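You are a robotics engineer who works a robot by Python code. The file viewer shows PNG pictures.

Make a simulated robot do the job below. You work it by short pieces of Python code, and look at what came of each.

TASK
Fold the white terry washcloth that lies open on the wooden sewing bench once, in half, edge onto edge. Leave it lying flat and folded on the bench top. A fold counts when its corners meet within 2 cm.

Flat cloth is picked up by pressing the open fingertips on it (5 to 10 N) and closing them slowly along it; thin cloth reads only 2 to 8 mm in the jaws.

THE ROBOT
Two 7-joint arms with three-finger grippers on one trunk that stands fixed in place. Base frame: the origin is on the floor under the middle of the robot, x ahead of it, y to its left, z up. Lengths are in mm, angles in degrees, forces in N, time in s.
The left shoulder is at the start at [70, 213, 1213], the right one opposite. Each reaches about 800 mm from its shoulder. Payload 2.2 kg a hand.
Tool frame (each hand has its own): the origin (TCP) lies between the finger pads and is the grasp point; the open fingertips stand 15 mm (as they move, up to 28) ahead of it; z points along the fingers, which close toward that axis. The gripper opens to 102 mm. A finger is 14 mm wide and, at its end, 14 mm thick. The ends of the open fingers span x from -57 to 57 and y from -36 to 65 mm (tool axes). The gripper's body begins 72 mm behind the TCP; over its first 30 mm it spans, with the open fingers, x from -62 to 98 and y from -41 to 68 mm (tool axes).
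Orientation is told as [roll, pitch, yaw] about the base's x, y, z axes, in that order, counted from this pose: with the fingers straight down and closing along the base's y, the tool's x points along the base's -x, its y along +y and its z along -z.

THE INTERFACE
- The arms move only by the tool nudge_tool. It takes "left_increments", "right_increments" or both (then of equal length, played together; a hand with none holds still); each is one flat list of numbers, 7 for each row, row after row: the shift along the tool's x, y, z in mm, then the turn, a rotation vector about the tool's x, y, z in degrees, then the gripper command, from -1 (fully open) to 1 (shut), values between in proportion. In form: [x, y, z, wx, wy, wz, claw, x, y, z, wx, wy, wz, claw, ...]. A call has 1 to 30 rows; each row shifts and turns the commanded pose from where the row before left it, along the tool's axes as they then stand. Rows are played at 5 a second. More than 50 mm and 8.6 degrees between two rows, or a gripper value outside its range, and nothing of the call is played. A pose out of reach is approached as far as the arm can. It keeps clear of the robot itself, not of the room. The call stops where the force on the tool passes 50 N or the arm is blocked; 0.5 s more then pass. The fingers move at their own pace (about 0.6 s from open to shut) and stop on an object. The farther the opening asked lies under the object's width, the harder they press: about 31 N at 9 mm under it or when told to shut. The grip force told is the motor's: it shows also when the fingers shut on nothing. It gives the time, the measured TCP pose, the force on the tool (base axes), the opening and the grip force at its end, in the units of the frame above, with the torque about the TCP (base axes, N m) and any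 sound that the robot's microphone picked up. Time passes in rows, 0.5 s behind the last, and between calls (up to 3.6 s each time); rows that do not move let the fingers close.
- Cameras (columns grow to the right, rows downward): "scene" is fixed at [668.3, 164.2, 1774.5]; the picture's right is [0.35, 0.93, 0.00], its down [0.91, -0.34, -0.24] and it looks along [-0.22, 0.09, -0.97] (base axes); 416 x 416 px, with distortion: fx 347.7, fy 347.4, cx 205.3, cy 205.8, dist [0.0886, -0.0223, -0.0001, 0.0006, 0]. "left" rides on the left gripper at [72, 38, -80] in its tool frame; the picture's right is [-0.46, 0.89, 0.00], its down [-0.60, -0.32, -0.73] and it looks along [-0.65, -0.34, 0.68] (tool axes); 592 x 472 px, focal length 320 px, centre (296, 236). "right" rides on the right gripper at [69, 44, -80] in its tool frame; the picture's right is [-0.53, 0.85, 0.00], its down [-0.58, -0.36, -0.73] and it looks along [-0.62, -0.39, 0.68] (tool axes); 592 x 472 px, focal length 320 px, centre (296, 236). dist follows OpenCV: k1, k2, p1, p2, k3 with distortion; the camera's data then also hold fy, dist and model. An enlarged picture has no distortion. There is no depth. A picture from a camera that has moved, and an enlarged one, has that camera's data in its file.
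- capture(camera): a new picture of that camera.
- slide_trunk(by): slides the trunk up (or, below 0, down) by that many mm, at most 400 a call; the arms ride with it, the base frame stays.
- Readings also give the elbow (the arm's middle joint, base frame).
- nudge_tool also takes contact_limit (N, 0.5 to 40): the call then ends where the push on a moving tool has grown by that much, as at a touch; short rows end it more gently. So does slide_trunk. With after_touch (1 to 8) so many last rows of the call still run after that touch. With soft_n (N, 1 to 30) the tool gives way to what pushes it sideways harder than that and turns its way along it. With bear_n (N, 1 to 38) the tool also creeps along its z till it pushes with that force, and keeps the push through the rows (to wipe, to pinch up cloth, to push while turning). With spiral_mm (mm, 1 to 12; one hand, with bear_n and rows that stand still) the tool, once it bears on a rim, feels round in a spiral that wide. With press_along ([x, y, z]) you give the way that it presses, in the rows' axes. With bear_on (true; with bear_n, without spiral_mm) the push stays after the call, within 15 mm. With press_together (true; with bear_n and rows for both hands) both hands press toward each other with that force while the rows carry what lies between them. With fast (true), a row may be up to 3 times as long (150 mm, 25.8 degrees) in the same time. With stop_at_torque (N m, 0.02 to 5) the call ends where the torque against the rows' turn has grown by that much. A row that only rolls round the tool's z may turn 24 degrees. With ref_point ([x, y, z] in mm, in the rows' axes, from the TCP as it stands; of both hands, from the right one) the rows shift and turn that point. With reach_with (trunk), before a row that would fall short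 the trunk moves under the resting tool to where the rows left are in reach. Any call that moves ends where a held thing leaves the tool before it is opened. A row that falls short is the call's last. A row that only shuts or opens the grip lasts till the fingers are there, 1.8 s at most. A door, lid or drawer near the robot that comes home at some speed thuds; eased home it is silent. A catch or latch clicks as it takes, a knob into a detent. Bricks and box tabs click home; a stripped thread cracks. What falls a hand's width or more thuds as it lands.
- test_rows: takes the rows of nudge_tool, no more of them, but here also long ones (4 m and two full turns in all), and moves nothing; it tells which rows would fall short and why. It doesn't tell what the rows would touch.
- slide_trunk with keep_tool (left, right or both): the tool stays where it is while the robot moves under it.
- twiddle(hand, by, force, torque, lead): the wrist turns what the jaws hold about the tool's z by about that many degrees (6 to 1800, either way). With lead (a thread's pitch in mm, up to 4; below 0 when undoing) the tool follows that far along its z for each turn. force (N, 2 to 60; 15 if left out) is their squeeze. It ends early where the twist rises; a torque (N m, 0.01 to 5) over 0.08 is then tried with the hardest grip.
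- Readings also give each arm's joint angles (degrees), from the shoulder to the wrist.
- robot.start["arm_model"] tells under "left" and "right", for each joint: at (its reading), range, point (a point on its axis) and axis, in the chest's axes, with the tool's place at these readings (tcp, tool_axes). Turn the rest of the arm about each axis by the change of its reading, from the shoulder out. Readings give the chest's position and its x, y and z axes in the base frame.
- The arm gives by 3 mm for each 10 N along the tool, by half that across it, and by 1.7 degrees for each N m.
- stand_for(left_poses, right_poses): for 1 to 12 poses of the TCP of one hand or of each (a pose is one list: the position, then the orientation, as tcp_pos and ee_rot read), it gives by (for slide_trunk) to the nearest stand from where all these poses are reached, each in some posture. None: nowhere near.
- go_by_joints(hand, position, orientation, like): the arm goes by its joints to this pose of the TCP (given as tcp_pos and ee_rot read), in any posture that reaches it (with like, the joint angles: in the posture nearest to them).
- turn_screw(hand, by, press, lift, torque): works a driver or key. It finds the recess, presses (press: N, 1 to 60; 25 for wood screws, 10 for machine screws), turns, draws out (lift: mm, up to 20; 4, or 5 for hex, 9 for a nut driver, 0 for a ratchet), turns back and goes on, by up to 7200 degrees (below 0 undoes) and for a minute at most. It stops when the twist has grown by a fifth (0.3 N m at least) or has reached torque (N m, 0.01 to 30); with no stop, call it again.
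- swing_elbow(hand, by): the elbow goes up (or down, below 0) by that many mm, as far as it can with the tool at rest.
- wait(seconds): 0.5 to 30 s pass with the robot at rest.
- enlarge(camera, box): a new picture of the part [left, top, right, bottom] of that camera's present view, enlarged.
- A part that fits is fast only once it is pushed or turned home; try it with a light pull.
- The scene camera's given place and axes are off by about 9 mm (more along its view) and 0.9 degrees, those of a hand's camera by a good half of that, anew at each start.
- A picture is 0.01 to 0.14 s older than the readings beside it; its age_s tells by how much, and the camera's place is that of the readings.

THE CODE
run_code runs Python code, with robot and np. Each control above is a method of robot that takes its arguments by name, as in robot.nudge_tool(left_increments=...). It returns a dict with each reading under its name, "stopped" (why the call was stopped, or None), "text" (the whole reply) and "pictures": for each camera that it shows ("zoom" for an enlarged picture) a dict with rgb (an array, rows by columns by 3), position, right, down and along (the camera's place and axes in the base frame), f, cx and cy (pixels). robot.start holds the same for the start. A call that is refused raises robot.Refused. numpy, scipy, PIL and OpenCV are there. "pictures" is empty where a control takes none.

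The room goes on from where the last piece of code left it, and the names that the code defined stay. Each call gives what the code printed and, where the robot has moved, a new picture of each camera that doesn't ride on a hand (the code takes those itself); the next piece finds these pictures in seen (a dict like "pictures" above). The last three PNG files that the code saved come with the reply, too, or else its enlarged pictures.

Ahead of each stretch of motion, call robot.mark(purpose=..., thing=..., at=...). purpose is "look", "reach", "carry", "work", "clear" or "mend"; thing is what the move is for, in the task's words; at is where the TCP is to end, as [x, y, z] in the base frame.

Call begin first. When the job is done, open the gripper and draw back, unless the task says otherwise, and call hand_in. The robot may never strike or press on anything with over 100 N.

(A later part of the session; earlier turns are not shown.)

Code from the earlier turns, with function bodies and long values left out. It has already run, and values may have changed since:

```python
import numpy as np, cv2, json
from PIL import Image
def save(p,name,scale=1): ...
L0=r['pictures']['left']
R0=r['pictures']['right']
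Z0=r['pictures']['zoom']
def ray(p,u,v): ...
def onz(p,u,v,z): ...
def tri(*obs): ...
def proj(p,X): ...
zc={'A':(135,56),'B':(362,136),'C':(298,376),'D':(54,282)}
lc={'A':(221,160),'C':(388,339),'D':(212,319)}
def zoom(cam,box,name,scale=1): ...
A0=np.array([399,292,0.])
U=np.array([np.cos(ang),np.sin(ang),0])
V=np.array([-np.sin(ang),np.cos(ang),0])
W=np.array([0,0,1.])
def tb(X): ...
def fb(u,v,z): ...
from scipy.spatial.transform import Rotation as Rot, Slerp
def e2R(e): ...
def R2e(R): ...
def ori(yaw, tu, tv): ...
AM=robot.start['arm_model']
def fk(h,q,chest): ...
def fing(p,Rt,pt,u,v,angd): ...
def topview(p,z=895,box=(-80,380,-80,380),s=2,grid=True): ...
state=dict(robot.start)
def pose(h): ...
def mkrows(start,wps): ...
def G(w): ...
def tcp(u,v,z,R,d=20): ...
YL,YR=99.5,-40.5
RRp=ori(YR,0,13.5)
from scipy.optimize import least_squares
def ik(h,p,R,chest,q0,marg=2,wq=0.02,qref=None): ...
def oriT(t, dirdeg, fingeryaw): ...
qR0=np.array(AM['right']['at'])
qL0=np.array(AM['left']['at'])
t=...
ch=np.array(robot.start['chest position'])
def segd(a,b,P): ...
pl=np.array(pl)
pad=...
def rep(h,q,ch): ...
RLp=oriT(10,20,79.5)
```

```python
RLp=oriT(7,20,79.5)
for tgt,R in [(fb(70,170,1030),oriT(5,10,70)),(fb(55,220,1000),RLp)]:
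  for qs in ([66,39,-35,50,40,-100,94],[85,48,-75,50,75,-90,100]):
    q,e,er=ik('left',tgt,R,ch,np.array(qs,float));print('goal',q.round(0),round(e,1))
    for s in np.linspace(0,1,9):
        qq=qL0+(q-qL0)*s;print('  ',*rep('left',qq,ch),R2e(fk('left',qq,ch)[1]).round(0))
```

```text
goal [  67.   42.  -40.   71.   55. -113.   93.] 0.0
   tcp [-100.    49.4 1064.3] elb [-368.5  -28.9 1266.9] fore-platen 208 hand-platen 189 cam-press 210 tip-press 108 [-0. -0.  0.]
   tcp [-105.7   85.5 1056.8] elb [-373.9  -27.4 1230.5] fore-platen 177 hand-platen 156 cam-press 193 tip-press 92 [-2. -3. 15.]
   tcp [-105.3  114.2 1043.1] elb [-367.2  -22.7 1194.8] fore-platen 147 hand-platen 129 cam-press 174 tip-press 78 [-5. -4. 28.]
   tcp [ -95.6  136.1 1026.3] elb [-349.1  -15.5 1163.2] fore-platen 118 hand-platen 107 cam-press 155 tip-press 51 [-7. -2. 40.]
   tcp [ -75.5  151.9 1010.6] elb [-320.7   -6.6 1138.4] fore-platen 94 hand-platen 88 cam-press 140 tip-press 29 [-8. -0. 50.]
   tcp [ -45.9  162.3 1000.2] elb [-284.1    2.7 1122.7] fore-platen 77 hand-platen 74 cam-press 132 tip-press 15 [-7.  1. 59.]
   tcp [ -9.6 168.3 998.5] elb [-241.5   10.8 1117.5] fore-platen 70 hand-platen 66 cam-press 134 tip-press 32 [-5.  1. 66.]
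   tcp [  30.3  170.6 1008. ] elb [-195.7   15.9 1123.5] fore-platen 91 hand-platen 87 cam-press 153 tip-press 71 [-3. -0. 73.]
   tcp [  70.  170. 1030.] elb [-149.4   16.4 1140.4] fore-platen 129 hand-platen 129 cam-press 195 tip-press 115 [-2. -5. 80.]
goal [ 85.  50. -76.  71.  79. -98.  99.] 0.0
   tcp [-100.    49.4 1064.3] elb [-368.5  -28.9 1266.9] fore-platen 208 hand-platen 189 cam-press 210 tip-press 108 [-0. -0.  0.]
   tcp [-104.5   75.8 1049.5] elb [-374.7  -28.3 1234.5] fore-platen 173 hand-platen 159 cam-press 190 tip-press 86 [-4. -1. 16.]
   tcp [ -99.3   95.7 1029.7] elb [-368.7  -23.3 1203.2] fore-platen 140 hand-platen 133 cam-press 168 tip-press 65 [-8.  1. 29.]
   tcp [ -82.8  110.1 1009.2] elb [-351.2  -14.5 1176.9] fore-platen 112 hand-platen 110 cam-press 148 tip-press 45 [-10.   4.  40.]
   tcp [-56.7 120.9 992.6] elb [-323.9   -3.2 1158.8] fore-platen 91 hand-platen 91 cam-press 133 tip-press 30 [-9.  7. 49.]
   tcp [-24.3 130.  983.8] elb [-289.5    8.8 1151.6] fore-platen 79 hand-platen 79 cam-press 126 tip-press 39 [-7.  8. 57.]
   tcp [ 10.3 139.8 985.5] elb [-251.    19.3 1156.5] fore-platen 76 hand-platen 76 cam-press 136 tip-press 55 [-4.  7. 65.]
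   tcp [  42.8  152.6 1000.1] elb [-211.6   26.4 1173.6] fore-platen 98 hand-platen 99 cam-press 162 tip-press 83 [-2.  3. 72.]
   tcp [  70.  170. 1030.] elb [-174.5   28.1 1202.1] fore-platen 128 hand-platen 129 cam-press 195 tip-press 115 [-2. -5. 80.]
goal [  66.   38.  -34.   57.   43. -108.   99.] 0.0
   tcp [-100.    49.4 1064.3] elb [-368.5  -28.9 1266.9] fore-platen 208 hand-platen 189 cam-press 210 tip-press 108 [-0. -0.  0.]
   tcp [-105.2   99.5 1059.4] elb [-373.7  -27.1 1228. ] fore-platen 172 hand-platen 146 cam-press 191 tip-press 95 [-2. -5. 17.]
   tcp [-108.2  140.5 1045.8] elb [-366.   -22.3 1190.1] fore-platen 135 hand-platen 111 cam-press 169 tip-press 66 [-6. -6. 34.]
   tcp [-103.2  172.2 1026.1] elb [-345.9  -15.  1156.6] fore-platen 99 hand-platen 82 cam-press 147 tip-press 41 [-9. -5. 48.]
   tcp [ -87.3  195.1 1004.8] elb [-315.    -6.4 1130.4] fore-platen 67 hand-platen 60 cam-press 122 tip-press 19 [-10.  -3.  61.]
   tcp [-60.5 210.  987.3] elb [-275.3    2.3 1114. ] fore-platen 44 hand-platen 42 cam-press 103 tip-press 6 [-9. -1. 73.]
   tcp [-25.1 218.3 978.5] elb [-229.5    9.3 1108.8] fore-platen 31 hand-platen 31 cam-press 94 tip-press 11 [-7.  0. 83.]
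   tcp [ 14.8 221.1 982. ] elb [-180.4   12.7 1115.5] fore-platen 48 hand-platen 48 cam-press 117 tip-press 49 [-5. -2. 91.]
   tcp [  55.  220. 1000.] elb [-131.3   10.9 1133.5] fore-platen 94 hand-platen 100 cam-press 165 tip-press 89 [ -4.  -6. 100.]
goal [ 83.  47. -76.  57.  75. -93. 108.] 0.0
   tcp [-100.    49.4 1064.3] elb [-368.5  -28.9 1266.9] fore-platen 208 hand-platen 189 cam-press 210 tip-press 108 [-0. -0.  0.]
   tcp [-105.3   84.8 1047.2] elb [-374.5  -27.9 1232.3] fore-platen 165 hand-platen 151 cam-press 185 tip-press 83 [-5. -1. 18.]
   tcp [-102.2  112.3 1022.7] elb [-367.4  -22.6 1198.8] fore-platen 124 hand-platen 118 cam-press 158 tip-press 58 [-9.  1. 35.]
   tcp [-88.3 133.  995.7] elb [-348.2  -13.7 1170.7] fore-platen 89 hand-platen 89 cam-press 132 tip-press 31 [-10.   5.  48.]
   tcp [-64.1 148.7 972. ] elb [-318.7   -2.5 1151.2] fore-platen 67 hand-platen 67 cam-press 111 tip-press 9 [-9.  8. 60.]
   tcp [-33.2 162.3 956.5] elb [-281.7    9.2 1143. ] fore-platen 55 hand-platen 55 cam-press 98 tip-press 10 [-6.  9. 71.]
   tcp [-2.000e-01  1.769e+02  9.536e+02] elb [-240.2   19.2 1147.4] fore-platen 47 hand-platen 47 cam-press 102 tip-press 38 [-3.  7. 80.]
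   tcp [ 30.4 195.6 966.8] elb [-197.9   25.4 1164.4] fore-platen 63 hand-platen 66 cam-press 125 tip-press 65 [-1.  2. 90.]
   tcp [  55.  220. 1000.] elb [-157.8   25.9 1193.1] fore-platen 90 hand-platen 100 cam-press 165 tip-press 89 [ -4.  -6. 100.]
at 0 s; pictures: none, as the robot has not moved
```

```python
for tgt,R in [(fb(50,90,1055),ori(55,0,3)),(fb(55,110,1060),ori(60,0,3))]:
  for qs in ([60,60,-45,90,70,-100,80],[85,60,-80,90,85,-90,80],[40,65,-30,90,70,-100,80]):
    q,e,er=ik('left',tgt,R,ch,np.array(qs,float));print('goal',q.round(0),round(e,1))
    for s in np.linspace(0,1,7)[1:]:
        qq=qL0+(q-qL0)*s;print('  ',*rep('left',qq,ch),R2e(fk('left',qq,ch)[1]).round(0))
```

```text
goal [  70.   54.  -51.   95.   76. -113.   89.] 0.0
   tcp [-105.2   68.8 1051.8] elb [-374.2  -27.4 1227.8] fore-platen 182 hand-platen 167 cam-press 195 tip-press 90 [-3. -1. 14.]
   tcp [ -95.2   80.6 1036.4] elb [-363.2  -20.4 1191.1] fore-platen 160 hand-platen 151 cam-press 180 tip-press 73 [-5.  1. 26.]
   tcp [ -70.3   87.2 1024.4] elb [-337.    -9.  1162.4] fore-platen 143 hand-platen 138 cam-press 170 tip-press 60 [-6.  3. 35.]
   tcp [ -34.3   90.  1021.4] elb [-298.7    4.5 1146.5] fore-platen 137 hand-platen 133 cam-press 169 tip-press 65 [-5.  4. 43.]
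   tcp [   7.7   90.6 1031. ] elb [-252.6   16.9 1146.3] fore-platen 149 hand-platen 141 cam-press 182 tip-press 98 [-3.  2. 49.]
   tcp [  50.   90. 1055.] elb [-203.6   25.1 1162.8] fore-platen 177 hand-platen 171 cam-press 219 tip-press 133 [-0. -3. 55.]
goal [  90.   59.  -79.   95.   88. -100.   90.] 0.0
   tcp [-102.6   63.6 1047.7] elb [-375.4  -28.5 1231.3] fore-platen 180 hand-platen 168 cam-press 192 tip-press 88 [-5.  0. 15.]
   tcp [ -86.9   70.4 1029.7] elb [-364.5  -20.6 1198.9] fore-platen 156 hand-platen 152 cam-press 176 tip-press 69 [-8.  3. 27.]
   tcp [ -56.4   72.9 1017.5] elb [-338.1   -7.2 1177.2] fore-platen 142 hand-platen 140 cam-press 167 tip-press 57 [-9.  5. 35.]
   tcp [ -18.2   74.4 1016.1] elb [-301.2    8.4 1171.7] fore-platen 138 hand-platen 136 cam-press 169 tip-press 73 [-8.  6. 42.]
   tcp [  19.5   78.8 1028. ] elb [-259.8   21.7 1185.3] fore-platen 153 hand-platen 149 cam-press 186 tip-press 107 [-4.  4. 48.]
   tcp [  50.   90. 1055.] elb [-220.5   28.4 1217.4] fore-platen 181 hand-platen 171 cam-press 219 tip-press 133 [-0. -3. 55.]
goal [  70.   54.  -51.   95.   76. -113.   89.] 0.0
   tcp [-105.2   68.8 1051.8] elb [-374.2  -27.4 1227.8] fore-platen 182 hand-platen 167 cam-press 195 tip-press 90 [-3. -1. 14.]
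   tcp [ -95.2   80.6 1036.4] elb [-363.2  -20.4 1191.1] fore-platen 160 hand-platen 151 cam-press 180 tip-press 73 [-5.  1. 26.]
   tcp [ -70.3   87.2 1024.4] elb [-337.    -9.  1162.4] fore-platen 143 hand-platen 138 cam-press 170 tip-press 60 [-6.  3. 35.]
   tcp [ -34.3   90.  1021.5] elb [-298.7    4.5 1146.5] fore-platen 137 hand-platen 133 cam-press 169 tip-press 65 [-5.  4. 43.]
   tcp [   7.7   90.6 1031. ] elb [-252.6   16.9 1146.3] fore-platen 149 hand-platen 141 cam-press 182 tip-press 98 [-3.  2. 49.]
   tcp [  50.   90. 1055.] elb [-203.6   25.1 1162.8] fore-platen 177 hand-platen 171 cam-press 219 tip-press 133 [-0. -3. 55.]
goal [  72.   52.  -52.   89.   75. -113.   89.] 0.0
   tcp [-105.5   73.9 1052.5] elb [-374.1  -27.3 1226.5] fore-platen 179 hand-platen 163 cam-press 194 tip-press 90 [-3. -1. 16.]
   tcp [ -95.6   90.1 1036.7] elb [-361.9  -19.7 1188.8] fore-platen 152 hand-platen 142 cam-press 177 tip-press 72 [-6.  0. 28.]
   tcp [ -70.   100.  1024.3] elb [-333.7   -7.7 1160. ] fore-platen 132 hand-platen 126 cam-press 166 tip-press 60 [-7.  3. 38.]
   tcp [ -32.3  105.6 1021.4] elb [-292.9    6.2 1145.3] fore-platen 122 hand-platen 117 cam-press 164 tip-press 66 [-6.  4. 46.]
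   tcp [  11.4  108.5 1032.6] elb [-244.4   18.6 1147.6] fore-platen 134 hand-platen 124 cam-press 180 tip-press 88 [-3.  2. 53.]
   tcp [  55.  110. 1060.] elb [-193.7   25.8 1167.6] fore-platen 165 hand-platen 156 cam-press 222 tip-press 129 [-1. -3. 60.]
goal [  91.   57.  -80.   89.   87. -101.   91.] 0.0
   tcp [-102.9   67.9 1047.7] elb [-375.2  -28.2 1229.8] fore-platen 176 hand-platen 164 cam-press 191 tip-press 87 [-5.  0. 16.]
   tcp [ -87.1   78.3 1028.9] elb [-363.   -19.8 1196.2] fore-platen 148 hand-platen 143 cam-press 173 tip-press 66 [-9.  3. 28.]
   tcp [ -55.5   83.9 1015.9] elb [-334.6   -5.8 1174.2] fore-platen 129 hand-platen 128 cam-press 163 tip-press 53 [-10.   6.  38.]
   tcp [ -15.8   88.4 1014.7] elb [-295.2   10.2 1169.6] fore-platen 122 hand-platen 121 cam-press 164 tip-press 71 [-8.  7. 45.]
   tcp [  23.6   95.7 1028.6] elb [-251.6   23.3 1185.1] fore-platen 138 hand-platen 133 cam-press 184 tip-press 103 [-4.  5. 52.]
   tcp [  55.  110. 1060.] elb [-210.7   28.9 1219.8] fore-platen 169 hand-platen 156 cam-press 222 tip-press 129 [-1. -3. 60.]
goal [  72.   52.  -52.   89.   75. -113.   89.] 0.0
   tcp [-105.5   73.9 1052.5] elb [-374.1  -27.3 1226.5] fore-platen 179 hand-platen 163 cam-press 194 tip-press 90 [-3. -1. 16.]
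   tcp [ -95.6   90.1 1036.7] elb [-361.9  -19.7 1188.8] fore-platen 152 hand-platen 142 cam-press 177 tip-press 72 [-6.  0. 28.]
   tcp [ -70.   100.  1024.3] elb [-333.7   -7.7 1160. ] fore-platen 132 hand-platen 126 cam-press 166 tip-press 60 [-7.  3. 38.]
   tcp [ -32.3  105.7 1021.4] elb [-292.9    6.2 1145.3] fore-platen 122 hand-platen 117 cam-press 164 tip-press 66 [-6.  4. 46.]
   tcp [  11.4  108.5 1032.6] elb [-244.4   18.6 1147.6] fore-platen 134 hand-platen 124 cam-press 180 tip-press 88 [-3.  2. 53.]
   tcp [  55.  110. 1060.] elb [-193.7   25.8 1167.6] fore-platen 165 hand-platen 156 cam-press 222 tip-press 129 [-1. -3. 60.]
at 0 s; pictures: none, as the robot has not moved
```

```python
def upd(r):
    global state
    state.update({k:v for k,v in r.items() if k!='pictures'})
    print('stopped:',r.get('stopped'))
    for h in('left','right'):
        if h+'_tcp_pos' in r:
            p,R=pose(h)
            print(h,'tcp',tb(p),'tips',tb(p+20*R[:,2]),'rot',r[h+'_ee_rot'],'F',r[h+'_contact_force'],'T',r.get(h+'_torque'),'w',r[h+'_gripper_width'],'g',r[h+'_grasp_force'],'\n   q',r.get(h+'_joint angles'),'elb',tb(r[h+'_elbow']))
    print('chest',r.get('chest position'),'t',r.get('time_s'))
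tgt,R=fb(50,90,1055),ori(55,0,3)
q,e,er=ik('left',tgt,R,ch,np.array([87,59,-75,95,86,-102,90.]))
robot.mark(purpose='reach',thing='washcloth, far corner on the press side',at=[float(x) for x in tgt])
r=robot.go_by_joints(hand='left',position=[float(x) for x in tgt],orientation=[float(x) for x in R2e(R)],like=[float(x) for x in q]);upd(r)
L1=robot.capture(camera='left')['pictures']['left'];save(L1,'l.png',1.5)
RRp=oriT(26,15,-40.5)
l=[(tcp(40,240,960,RLp),RLp,0),(tcp(28,258,905,RLp),RLp,0)]
r_=[(tcp(40,15,965,RRp),RRp,0),(tcp(30,28,908,RRp),RRp,0)]
for u,z,tu,tv in [(60,950,0,14),(125,970,3,22),(190,950,6,30),(225,925,8,33)]:
    Q=ori(YL,tu,tv);l.append((tcp(u,258,z,Q),Q,1))
    Q=oriT(25,15,-40.5) if u<100 else ori(-25,0,22);r_.append((tcp(u,22,z,Q),Q,1))
print(robot.test_rows(left_increments=mkrows(pose('left'),l),right_increments=mkrows(pose('right'),r_))['text'])
```

```text
stopped: None
left tcp [  49.9   91.2 1055.4] tips [  49.9   92.3 1035.4] rot [-0.2, -3.2, 55.2] F [-0.8, 0.8, -0.7] T [0.0, -0.02, 0.02] w 99.8 g 0.0 
   q [84.6, 58.1, -72.0, 94.7, 85.0, -103.4, 90.4] elb [-217.2   28.1 1204.8]
right tcp [ 194.  -161.9 1169.4] tips [ 194.  -161.9 1149.4] rot [0.0, 0.0, 0.0] F [-0.4, 0.0, 0.0] T [-0.02, 0.02, 0.0] w 99.4 g 0.0 
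   q [109.4, 5.8, -82.7, 79.7, -72.3, 102.1, -102.9] elb [ 295.1 -416.5 1317.2]
chest [0.3, -0.5, 1212.2] t 3.5
every row is in reach
at 3 s; pictures: scene, l.png
```

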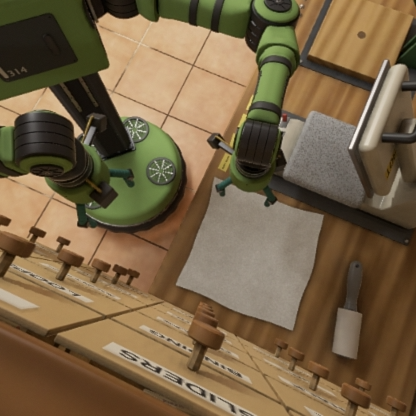

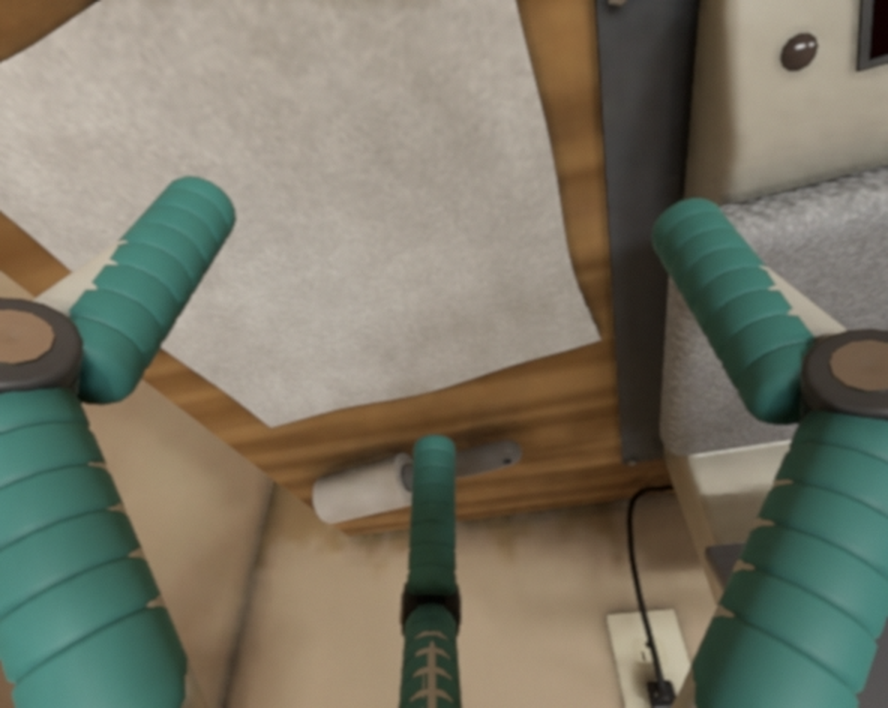

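```python
def bez(start,ctrl,end,Rend,g0,g1,n):
    p0,Ra=start;sl=Slerp([0,1],Rot.from_matrix(np.array([Ra,Rend])));out=[]
    for i in range(1,n+1):
        x=i/n;s=0.5*x+0.5*(3*x*x-2*x**3)
        out.append(((1-s)**2*p0+2*s*(1-s)*ctrl+s*s*end,sl(s).as_matrix(),g0+(g1-g0)*s))
    return out
WO=58
eL=tcp(33,252,945,RLp);eR=tcp(33,24,952,RRp)
l=bez(pose('left'),fb(62,235,1040),eL,RLp,-1,G(WO),14)
r_=bez(pose('right'),fb(55,-10,1080),eR,RRp,-1,G(WO),14)
li,ri=mkrows(pose('left'),l),mkrows(pose('right'),r_)
t=robot.test_rows(left_increments=li,right_increments=ri)['text'];print(t)
if 'every row' in t:
    robot.mark(purpose='reach',thing='washcloth, the two corners of its press-side edge',at=[float(x) for x in eL])
    r=robot.nudge_tool(left_increments=li,right_increments=ri);upd(r)
    L2=robot.capture(camera='left')['pictures']['left'];save(L2,'l.png',1.5)
    R2=robot.capture(camera='right')['pictures']['right'];save(R2,'r.png',1.5)
```

```text
every row is in reach
stopped: None
left tcp [ 33.4 247.8 963.6] tips [ 32.5 250.  943.7] rot [-3.4, -6.1, 99.4] F [-0.1, -0.5, 0.1] T [0.02, 0.0, 0.01] w 55.7 g 0.1 
   q [78.7, 45.4, -72.7, 47.4, 71.4, -89.0, 99.8] elb [-152.1   24.1 1175.6]
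right tcp [ 35.1  15.5 969.6] tips [ 32.8  23.9 951.6] rot [26.0, 0.0, -25.5] F [0.5, 0.1, 0.6] T [-0.01, 0.02, 0.01] w 55.9 g 0.0 
   q [87.5, -21.6, -97.8, 62.6, -98.9, 58.5, -66.8] elb [ 192.6 -319.3 1195.8]
chest [0.2, -0.4, 1212.2] t 7.3
at 7 s; pictures: scene, l.png, r.png
```

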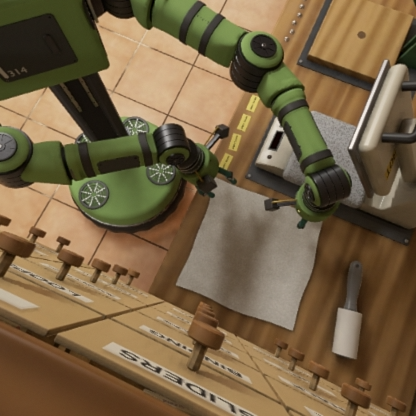

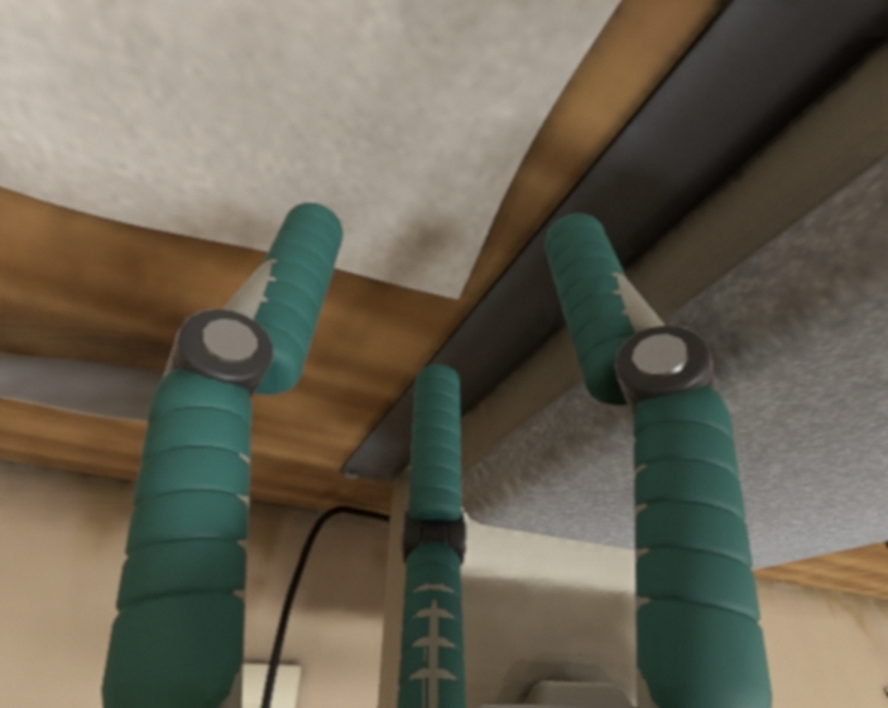

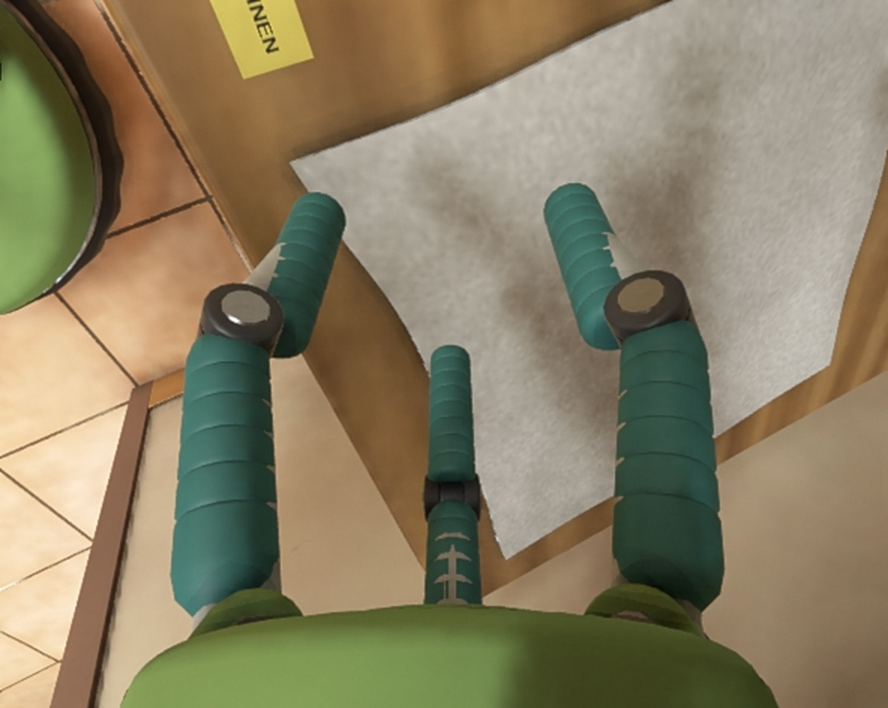

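```python
TP={}
def tag(p,h,st): p['hand']=h;p['tp']=np.array(st[h+'_tcp_pos'],float);p['tR']=e2R(st[h+'_ee_rot'])
tag(L0,'left',robot.start);tag(R0,'right',robot.start);tag(L2,'left',state);tag(R2,'right',state)
L1['hand']='left';L1['tp']=fb(49.9,91.2,1055.4);L1['tR']=e2R([-0.2,-3.2,55.2])
Z0['hand']='scene'
k=1/1.5
obs=[(Z0,n,zc[n]) for n in zc]+[(L0,n,lc[n]) for n in lc]+[(R0,'D',(411,139.5)),(L1,'B',(601*k,340*k)),(L1,'C',(272*k,428*k)),(L2,'B',(459*k,299*k)),
 (R2,'A',(289*k,161*k)),(R2,'D',(506*k,559*k)),(R2,'C',(831*k,365*k)),(R2,'l1',(245*k,79*k)),(R2,'l2',(314*k,57*k)),(L0,'l1',(402/1.8,241/1.8)),(L0,'l2',(449/1.8,254/1.8)),(Z0,'l1',(142,38)),(Z0,'l2',(159,45)),
 (L0,'lamp',(388,123)),(L1,'lamp',(799*k,51*k)),(L0,'sc',(320,150)),(Z0,'sc',(208,54))]
fobs=[(R0,0,-30,(150,141)),(R0,0,90,(444,130)),(R0,0,210,(301,282)),(L0,0,-30,(132,143)),(L0,0,90,(459,157)),(L0,0,210,(289,303)),
 (R2,1,-30,(317*k,220*k)),(R2,1,90,(572*k,209*k)),(R2,1,210,(450*k,363*k)),(L2,1,-30,(313*k,232*k)),(L2,1,90,(575*k,242*k)),(L2,1,210,(437*k,386*k))]
names=['A','B','C','D','l1','l2','lamp','sc'];cams=['left','right','scene']
X0=np.array([fb(0,0,895),fb(3,297,895),fb(299,302,895),fb(295,3,895),fb(-70,0,890),fb(-25,25,890),fb(-86,118,933),fb(-35,85,896)])
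def corr(p,c):
    Rb=p['tR'] if p['hand']!='scene' else np.eye(3)
    dR=Rot.from_rotvec(Rb@np.radians(c[3:])).as_matrix();o=dict(p)
    o['position']=p['position']+Rb@c[:3]
    for a in('right','down','along'):o[a]=dR@p[a]
    return o
def res(x):
    C=x[:18].reshape(3,6);X=x[18:42].reshape(8,3);fz=x[42:];out=[]
    for p,n,uv in obs: out+=list((proj(corr(p,C[cams.index(p['hand'])]),X[names.index(n)])-uv)/1.0)
    for p,i,a,uv in fobs:
        r=[49.8,27.9][i]+fz[2];P=p['tp']+p['tR']@np.array([r*np.cos(np.radians(a)),r*np.sin(np.radians(a)),fz[i]])
        out+=list((proj(corr(p,C[cams.index(p['hand'])]),P)-uv)/2.5)
    out+=list((C/np.array([[3,3,3,.4,.4,.4]]*2+[[5,5,9,.6,.6,.6]])).ravel())
    out+=list((X[1:4,2]-X[0,2])/1.)+[(X[4,2]-X[5,2])/.3,(fz[2]-7)/2]
    return np.array(out)
s=least_squares(res,np.r_[np.zeros(18),X0.ravel(),10,20,7]);CC=s.x[:18].reshape(3,6)
print(CC.round(1),s.x[42:].round(1),np.abs(s.fun).max())
for n,X in zip(names,s.x[18:42].reshape(8,3)):print(n,tb(X))
def fix(p,h):
    if h!='scene' and 'tp' not in p: tag(p,h,state)
    p['hand']=h;return corr(p,CC[cams.index(h)])
zc_=s.x[20]
Image.fromarray(np.hstack([topview(fix(R2,'right'),zc_,(-30,110,-30,110),4),topview(fix(L2,'left'),zc_,(-30,110,190,330),4)])).save('t.png')
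```

```text
[[-0.2  0.6  4.7 -0.2  0.5 -0.2]
 [ 4.6  1.4 -6.3 -0.   0.  -0.2]
 [ 1.5 -1.3  7.4 -0.  -0.3  0.1]] [13.5 24.   8.7] 2.4351756733454524
A [1.000e-01 1.400e+00 8.832e+02]
B [  3.1 304.8 883.5]
C [305.9 309.9 883.5]
D [302.1   4.7 883.1]
l1 [-26.2   1.4 880.2]
l2 [-24.1  24.7 880.2]
lamp [-87.  120.5 923.6]
sc [-32.8  88.1 885. ]
at 7 s; pictures: t.png
```

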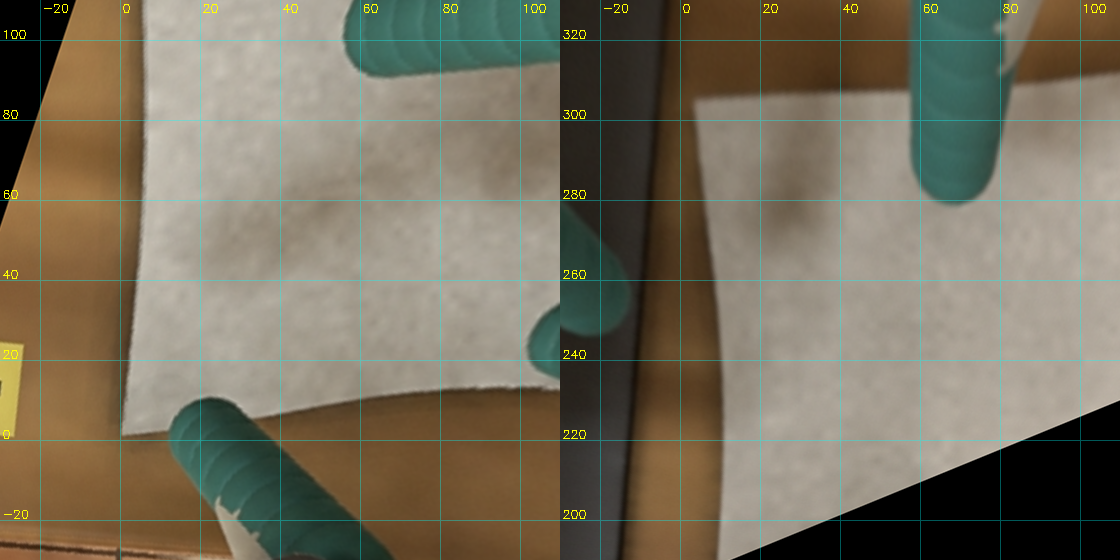

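```python
WO=50
RRp=oriT(26.5,15,-40.5)
def line(start,end,Rend,g0,g1,n): return bez(start,(start[0]+end)/2,end,Rend,g0,g1,n)
eL=tcp(37,265,902,RLp);eR=tcp(31,26,908,RRp)
l=line(pose('left'),eL,RLp,G(WO),G(WO),6);r_=line(pose('right'),eR,RRp,G(WO),G(WO),6)
li,ri=mkrows(pose('left'),l),mkrows(pose('right'),r_)
t=robot.test_rows(left_increments=li+[0,0,12,0,0,0,G(WO)],right_increments=ri+[0,0,14,0,0,0,G(WO)])['text'];print(t)
if 'every row' in t:
    robot.mark(purpose='reach',thing='washcloth, the two corners of its press-side edge',at=[float(x) for x in tcp(37,266,893,RLp)])
    r=robot.nudge_tool(left_increments=li,right_increments=ri,contact_limit=5);upd(r)
    still=[0,0,0,0,0,0,G(WO)]*6
    try:
        r=robot.nudge_tool(left_increments=still,right_increments=still,bear_n=7);upd(r);print(r['text'])
    except robot.Refused as e: print('refused',e)
    L3=robot.capture(camera='left')['pictures']['left'];save(L3,'l.png',1.5);tag(L3,'left',state)
    R3=robot.capture(camera='right')['pictures']['right'];save(R3,'r.png',1.5);tag(R3,'right',state)
```

```text
every row is in reach
stopped: None
left tcp [ 39.3 263.  920.1] tips [ 38.6 265.2 900.2] rot [-3.6, -5.9, 99.9] F [-0.3, 0.4, -0.2] T [-0.02, 0.0, 0.0] w 47.7 g 0.2 
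   q [76.3, 38.2, -72.1, 31.7, 70.5, -82.3, 92.5] elb [-117.    13.5 1162.4]
right tcp [ 34.   16.9 927.3] tips [ 31.6  25.6 909.4] rot [26.6, 0.0, -25.5] F [0.0, 0.2, -0.5] T [0.02, -0.02, -0.03] w 47.4 g 0.0 
   q [82.6, -22.7, -101.6, 59.7, -101.7, 54.2, -67.2] elb [ 187.2 -319.3 1171.6]
chest [0.5, -0.6, 1212.2] t 9.7
stopped: None
left tcp [ 37.8 263.5 912.2] tips [ 37.1 265.8 892.3] rot [-3.7, -5.8, 99.8] F [0.8, 0.5, 5.1] T [-0.07, 0.05, -0.02] w 47.7 g 0.0 
   q [75.7, 36.5, -71.8, 28.0, 70.3, -80.8, 90.7] elb [-110.2   12.8 1156.1]
right tcp [ 32.2  21.3 917.2] tips [ 29.9  30.  899.3] rot [26.6, -0.1, -25.5] F [-1.2, -1.3, 4.8] T [-0.1, -0.01, -0.03] w 47.9 g 0.3 
   q [80.8, -24.5, -102.2, 55.8, -101.5, 53.3, -69.3] elb [ 178.5 -316.2 1165.3]
chest [-1.1, -0.4, 1211.4] t 11.3
time_s: 11.3
left_tcp_pos: [598.9, 467.8, 912.2]
left_ee_rot: [-3.7, -5.8, 99.8]
left_contact_force: [0.8, 0.5, 5.1]
left_mean force: [0.3, 0.31, 2.77]
left_torque: [-0.07, 0.05, -0.02]
left_gripper_width: 47.7
left_grasp_force: 0.0
left_joint angles: [75.7, 36.5, -71.8, 28.0, 70.3, -80.8, 90.7]
left_elbow: [323.5, 373.3, 1156.1]
right_tcp_pos: [437.3, 287.3, 917.2]
right_ee_rot: [26.6, -0.1, -25.5]
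right_contact_force: [-1.2, -1.3, 4.8]
right_mean force: [0.09, -0.1, 0.77]
right_torque: [-0.1, -0.01, -0.03]
right_gripper_width: 47.9
right_grasp_force: 0.3
right_joint angles: [80.8, -24.5, -102.2, 55.8, -101.5, 53.3, -69.3]
right_elbow: [329.4, -64.4, 1165.3]
left joints allow a turn about the tool's z of: [260.0, -80.0]
right joints allow a turn about the tool's z of: [240.0, -100.0]
trunk travel left (down, up): [-750.0, 190.0]
chest position: [-1.1, -0.4, 1211.4]
chest axes: [[1.0, 0.0, 0.0014], [0.0, 1.0, 0.0011], [-0.0014, -0.0011, 1.0]]
at 11 s; pictures: scene, l.png, r.png
```

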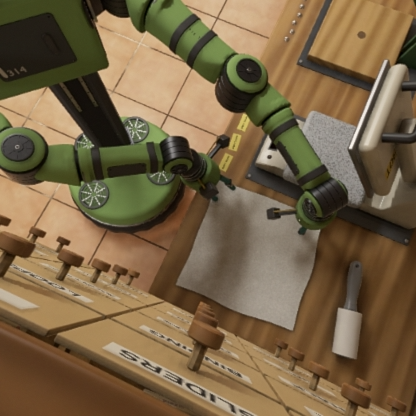

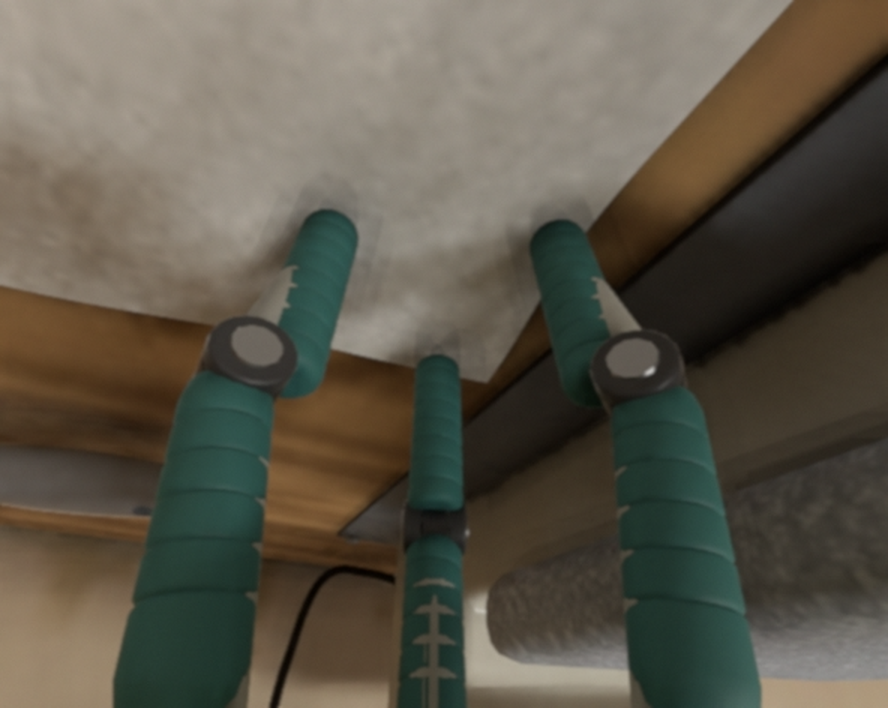

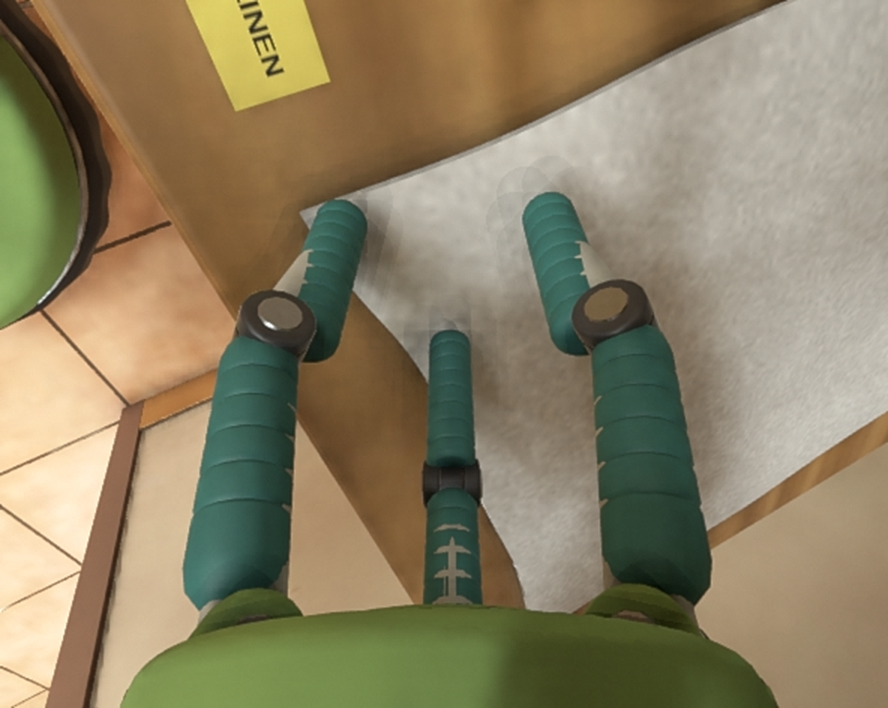

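```python
n=13;li=[];ri=[]
for i in range(3): li+=[0,0,0,0,0,0,G(WO)];ri+=[0,0,0,0,0,0,G(WO)]
for i in range(1,n+1):
    g=G(WO)+(1-G(WO))*i/n
    a=(10.5/11) if i<=11 else 0
    li+=[0.866*a,0.5*a,0,0,0,0,g];ri+=[0,-a,0,0,0,0,g]
for i in range(2): li+=[0,0,0,0,0,0,1];ri+=[0,0,0,0,0,0,1]
robot.mark(purpose='work',thing='pinch up the washcloth corners',at=[float(x) for x in pose('left')[0]])
r=robot.nudge_tool(left_increments=li,right_increments=ri,bear_n=8);upd(r)
def shots(sc=1.5,box=[150,150,350,350]):
    global Lp,Rp,Zp
    Lp=robot.capture(camera='left')['pictures']['left'];save(Lp,'l.png',sc);tag(Lp,'left',state)
    Rp=robot.capture(camera='right')['pictures']['right'];save(Rp,'r.png',sc);tag(Rp,'right',state)
    Zp=zoom('scene',box,'z.png',2);Zp['hand']='scene'
shots()
```

```text
stopped: None
left tcp [ 43.3 252.2 910.3] tips [ 42.5 254.4 890.4] rot [-3.5, -5.7, 99.5] F [-4.0, -2.6, 6.8] T [-0.08, 0.1, -0.01] w 3.3 g 30.7 
   q [74.1, 38.9, -71.3, 35.1, 70.0, -81.9, 94.8] elb [-122.8   14.9 1152.6]
right tcp [ 32.9  16.8 911.8] tips [ 30.5  25.7 894.1] rot [27.5, 0.0, -25.6] F [4.2, 4.2, 11.4] T [0.24, -0.11, -0.07] w 5.4 g 31.4 
   q [80.6, -22.8, -103.0, 58.7, -103.2, 51.7, -66.9] elb [ 183.  -317.6 1161.4]
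chest [-2.2, -2.0, 1212.1] t 17.7
at 18 s; pictures: scene, l.png, r.png, z.png
```

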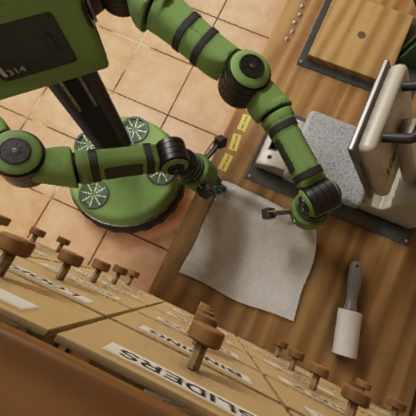

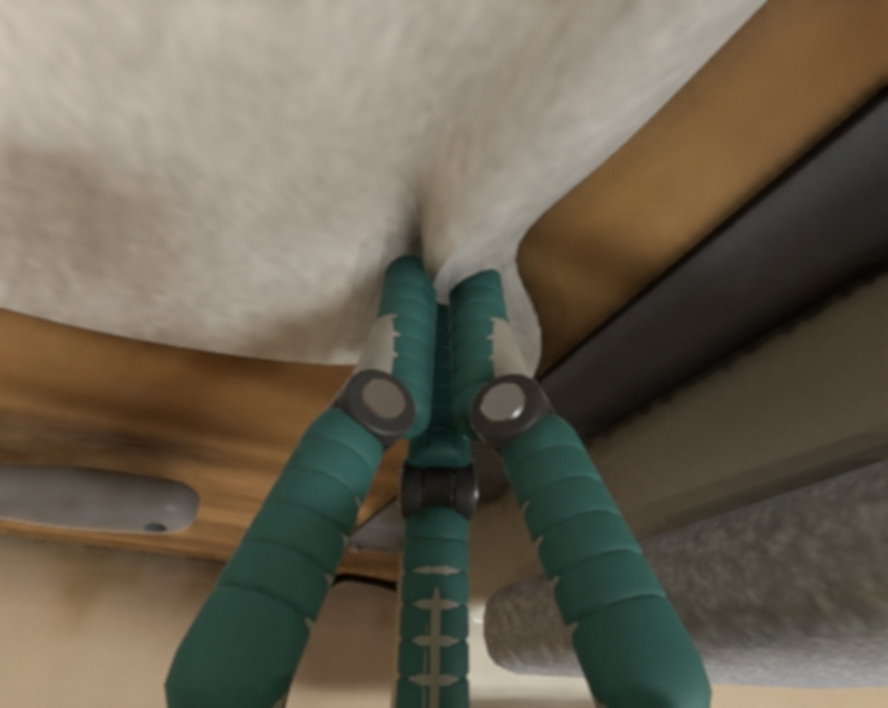

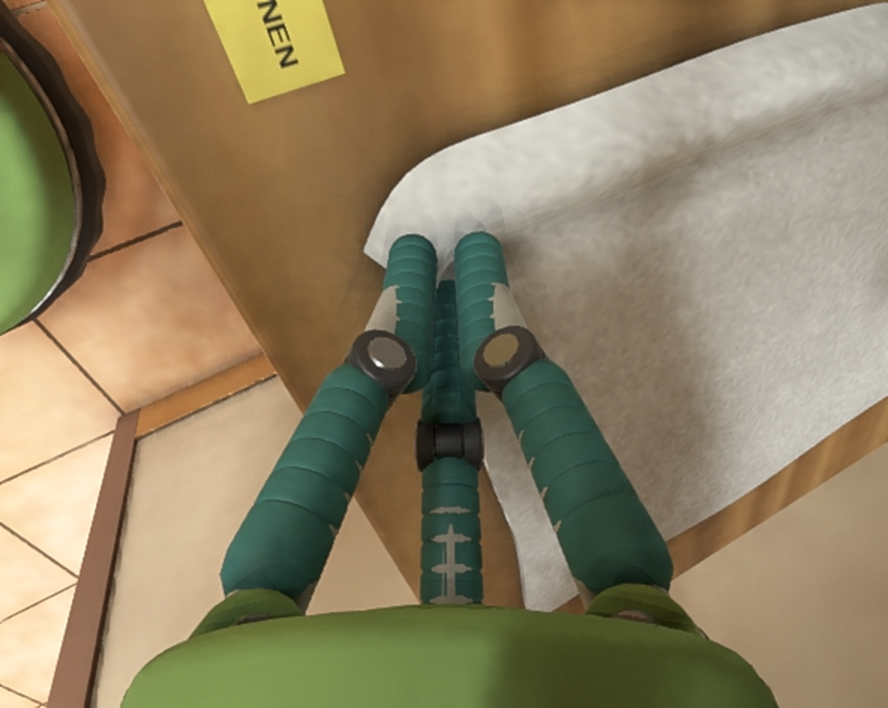

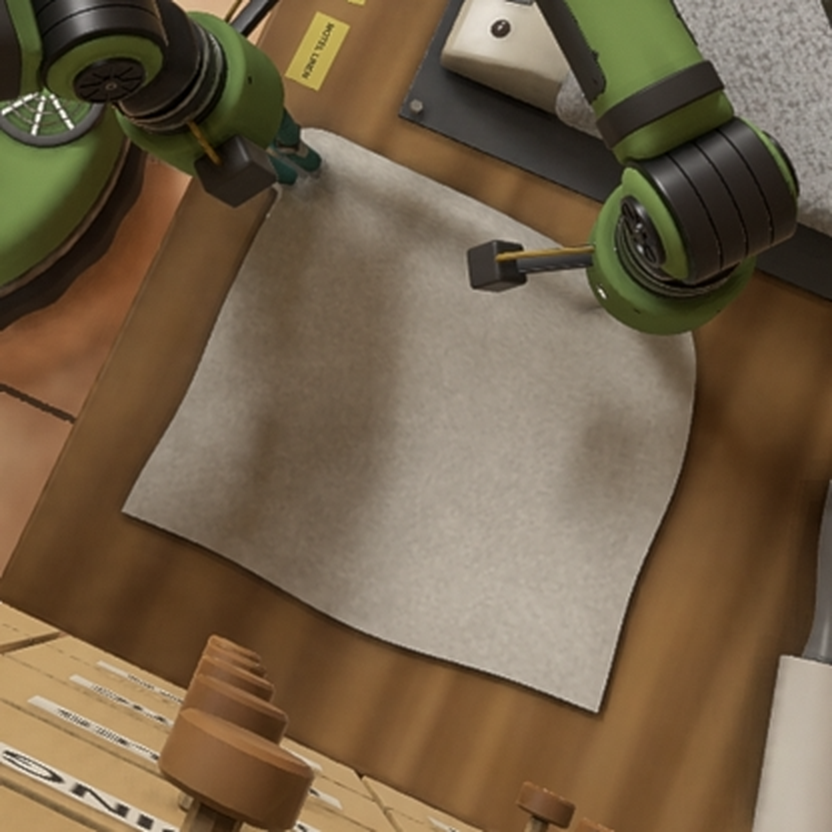

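```python
ZC=883.3
Zf=fix(Zp,'scene');print('D',tb(onz(Zf,61,256,ZC)),'C',tb(onz(Zf,299.5,356.5,ZC)))
RL1=oriT(12,8,91.5);RR1=oriT(25,12,-37.5)
eL=tcp(88,258,955,RL1);eR=tcp(78,24,957,RR1)
l=bez(pose('left'),tcp(48,256,940,RL1),eL,RL1,1,1,10);r_=bez(pose('right'),tcp(37,25,943,RR1),eR,RR1,1,1,10)
li,ri=mkrows(pose('left'),l),mkrows(pose('right'),r_)
t=robot.test_rows(left_increments=li,right_increments=ri)['text'];print(t)
if 'every row' in t:
    robot.mark(purpose='work',thing='fold the washcloth: lift its edge',at=[float(x) for x in eL])
    r=robot.nudge_tool(left_increments=li,right_increments=ri);upd(r);shots()
```

```text
D [270.5   1.5 883.3] C [284.  305.6 883.3]
every row is in reach
stopped: None
left tcp [ 87.4 253.6 969. ] tips [ 86.8 257.6 949.4] rot [-7.8, -8.7, 100.2] F [-4.3, -3.0, -0.2] T [-0.09, 0.05, 0.0] w 2.9 g 30.6 
   q [80.3, 35.7, -71.4, 37.8, 64.9, -85.6, 100.5] elb [-103.8   13.9 1180.2]
right tcp [ 81.6  16.2 970.1] tips [ 79.9  24.3 951.9] rot [24.5, -1.1, -26.0] F [4.0, 3.4, 1.5] T [0.06, -0.09, -0.06] w 4.9 g 30.4 
   q [87.6, -18.3, -97.6, 60.2, -96.7, 59.6, -73.0] elb [ 211.3 -325.7 1199.4]
chest [-0.2, 0.4, 1211.6] t 20.4
at 20 s; pictures: scene, l.png, r.png, z.png
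```

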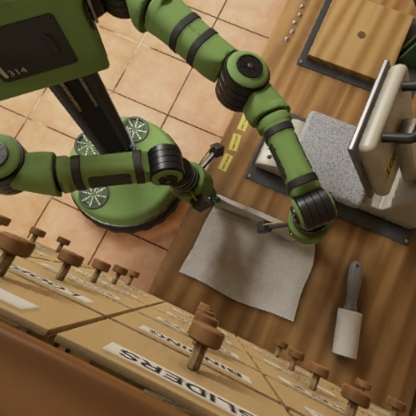

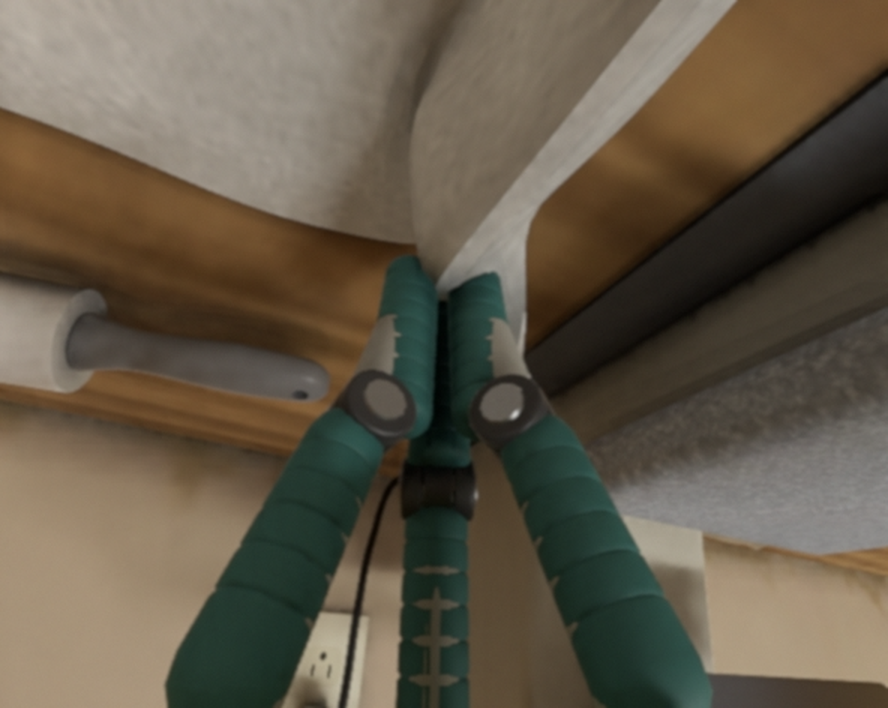

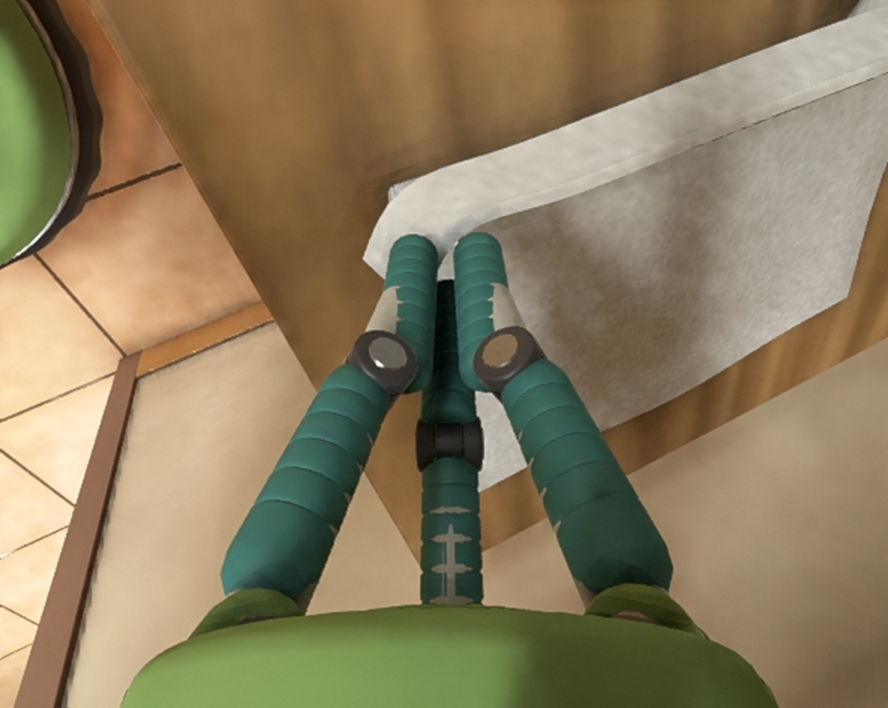

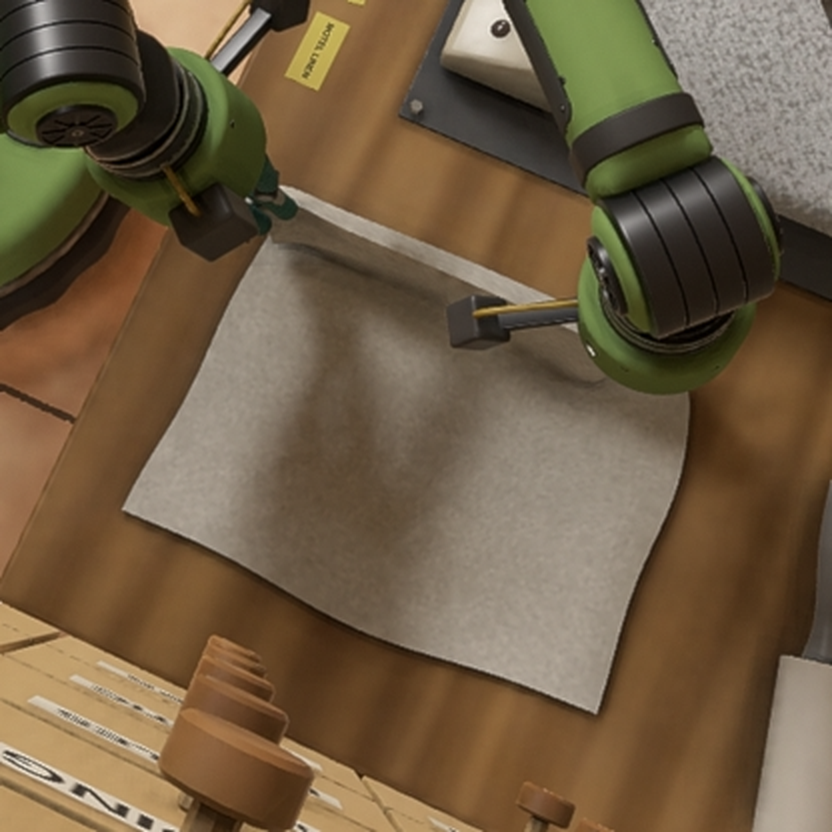

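```python
RL2=oriT(29,-14,79.5);RR2=oriT(22,3,-38)
eL=tcp(198,252,942,RL2);eR=tcp(190,23,942,RR2)
l=bez(pose('left'),tcp(143,254,972,RL2),eL,RL2,1,1,13);r_=bez(pose('right'),tcp(135,25,972,RR2),eR,RR2,1,1,13)
li,ri=mkrows(pose('left'),l),mkrows(pose('right'),r_)
RL3=oriT(36,-16,79.5);RR3=oriT(23,0,-38)
t=robot.test_rows(left_increments=mkrows(pose('left'),l+[(tcp(240,252,908,RL3),RL3,1)]),right_increments=mkrows(pose('right'),r_+[(tcp(235,22,905,RR3),RR3,1)]))['text'];print(t)
for h,pp,RR in(('left',eL,RL2),('right',eR,RR2),('left',tcp(240,252,908,RL3),RL3),('right',tcp(235,22,905,RR3),RR3)):
    q,e,er=ik(h,pp,RR,ch,np.array(state[h+'_joint angles']),marg=0);P=fk(h,q,ch)[2];print(h,q.round(0),round(e,1),'elb',tb(P[3]),'wrist',tb(P[5]))
```

```text
every row is in reach
left [ 79.  28. -78.  44.  55. -69.  85.] 0.0 elb [ -66.6   -5.2 1164.7] wrist [ 170.7  142.1 1146.2]
right [ 86. -13. -97.  51. -94.  62. -80.] 0.0 elb [ 234.7 -339.4 1191. ] wrist [ 194.6  -64.3 1158.5]
left [ 76.  19. -82.  32.  50. -58.  87.] 0.0 elb [ -26.8  -33.  1146.2] wrist [ 202.2  120.  1096.9]
right [ 82. -12. -98.  44. -94.  57. -85.] 0.0 elb [ 238.8 -344.9 1167.9] wrist [ 235.   -69.2 1119.9]
at 20 s; pictures: scene
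```

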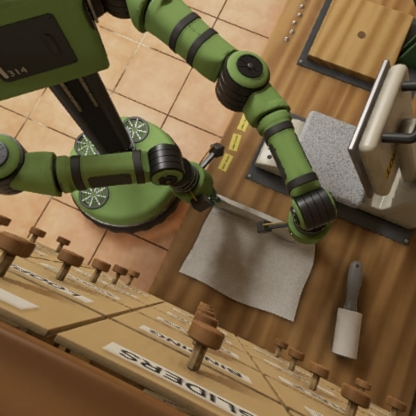

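```python
robot.mark(purpose='work',thing='fold the washcloth: carry its edge over',at=[float(x) for x in eL])
r=robot.nudge_tool(left_increments=li,right_increments=ri);upd(r);shots()
```

```text
stopped: None
left tcp [194.6 244.6 959.6] tips [196.8 254.1 942.1] rot [-15.4, -25.1, 69.4] F [-1.6, -1.7, -0.6] T [-0.06, 0.04, 0.07] w 2.4 g 31.1 
   q [78.5, 27.7, -76.4, 42.2, 53.8, -69.8, 84.2] elb [ -64.3   -7.3 1163.5]
right tcp [190.9  14.5 959.4] tips [190.5  21.8 940.8] rot [21.6, -1.0, -34.6] F [1.4, 1.2, 0.9] T [0.06, -0.06, 0.04] w 4.9 g 31.0 
   q [86.4, -13.1, -96.8, 50.1, -93.1, 62.0, -81.0] elb [ 234.7 -337.8 1190.3]
chest [-0.0, 0.0, 1211.6] t 23.4
at 24 s; pictures: scene, l.png, r.png, z.png
```

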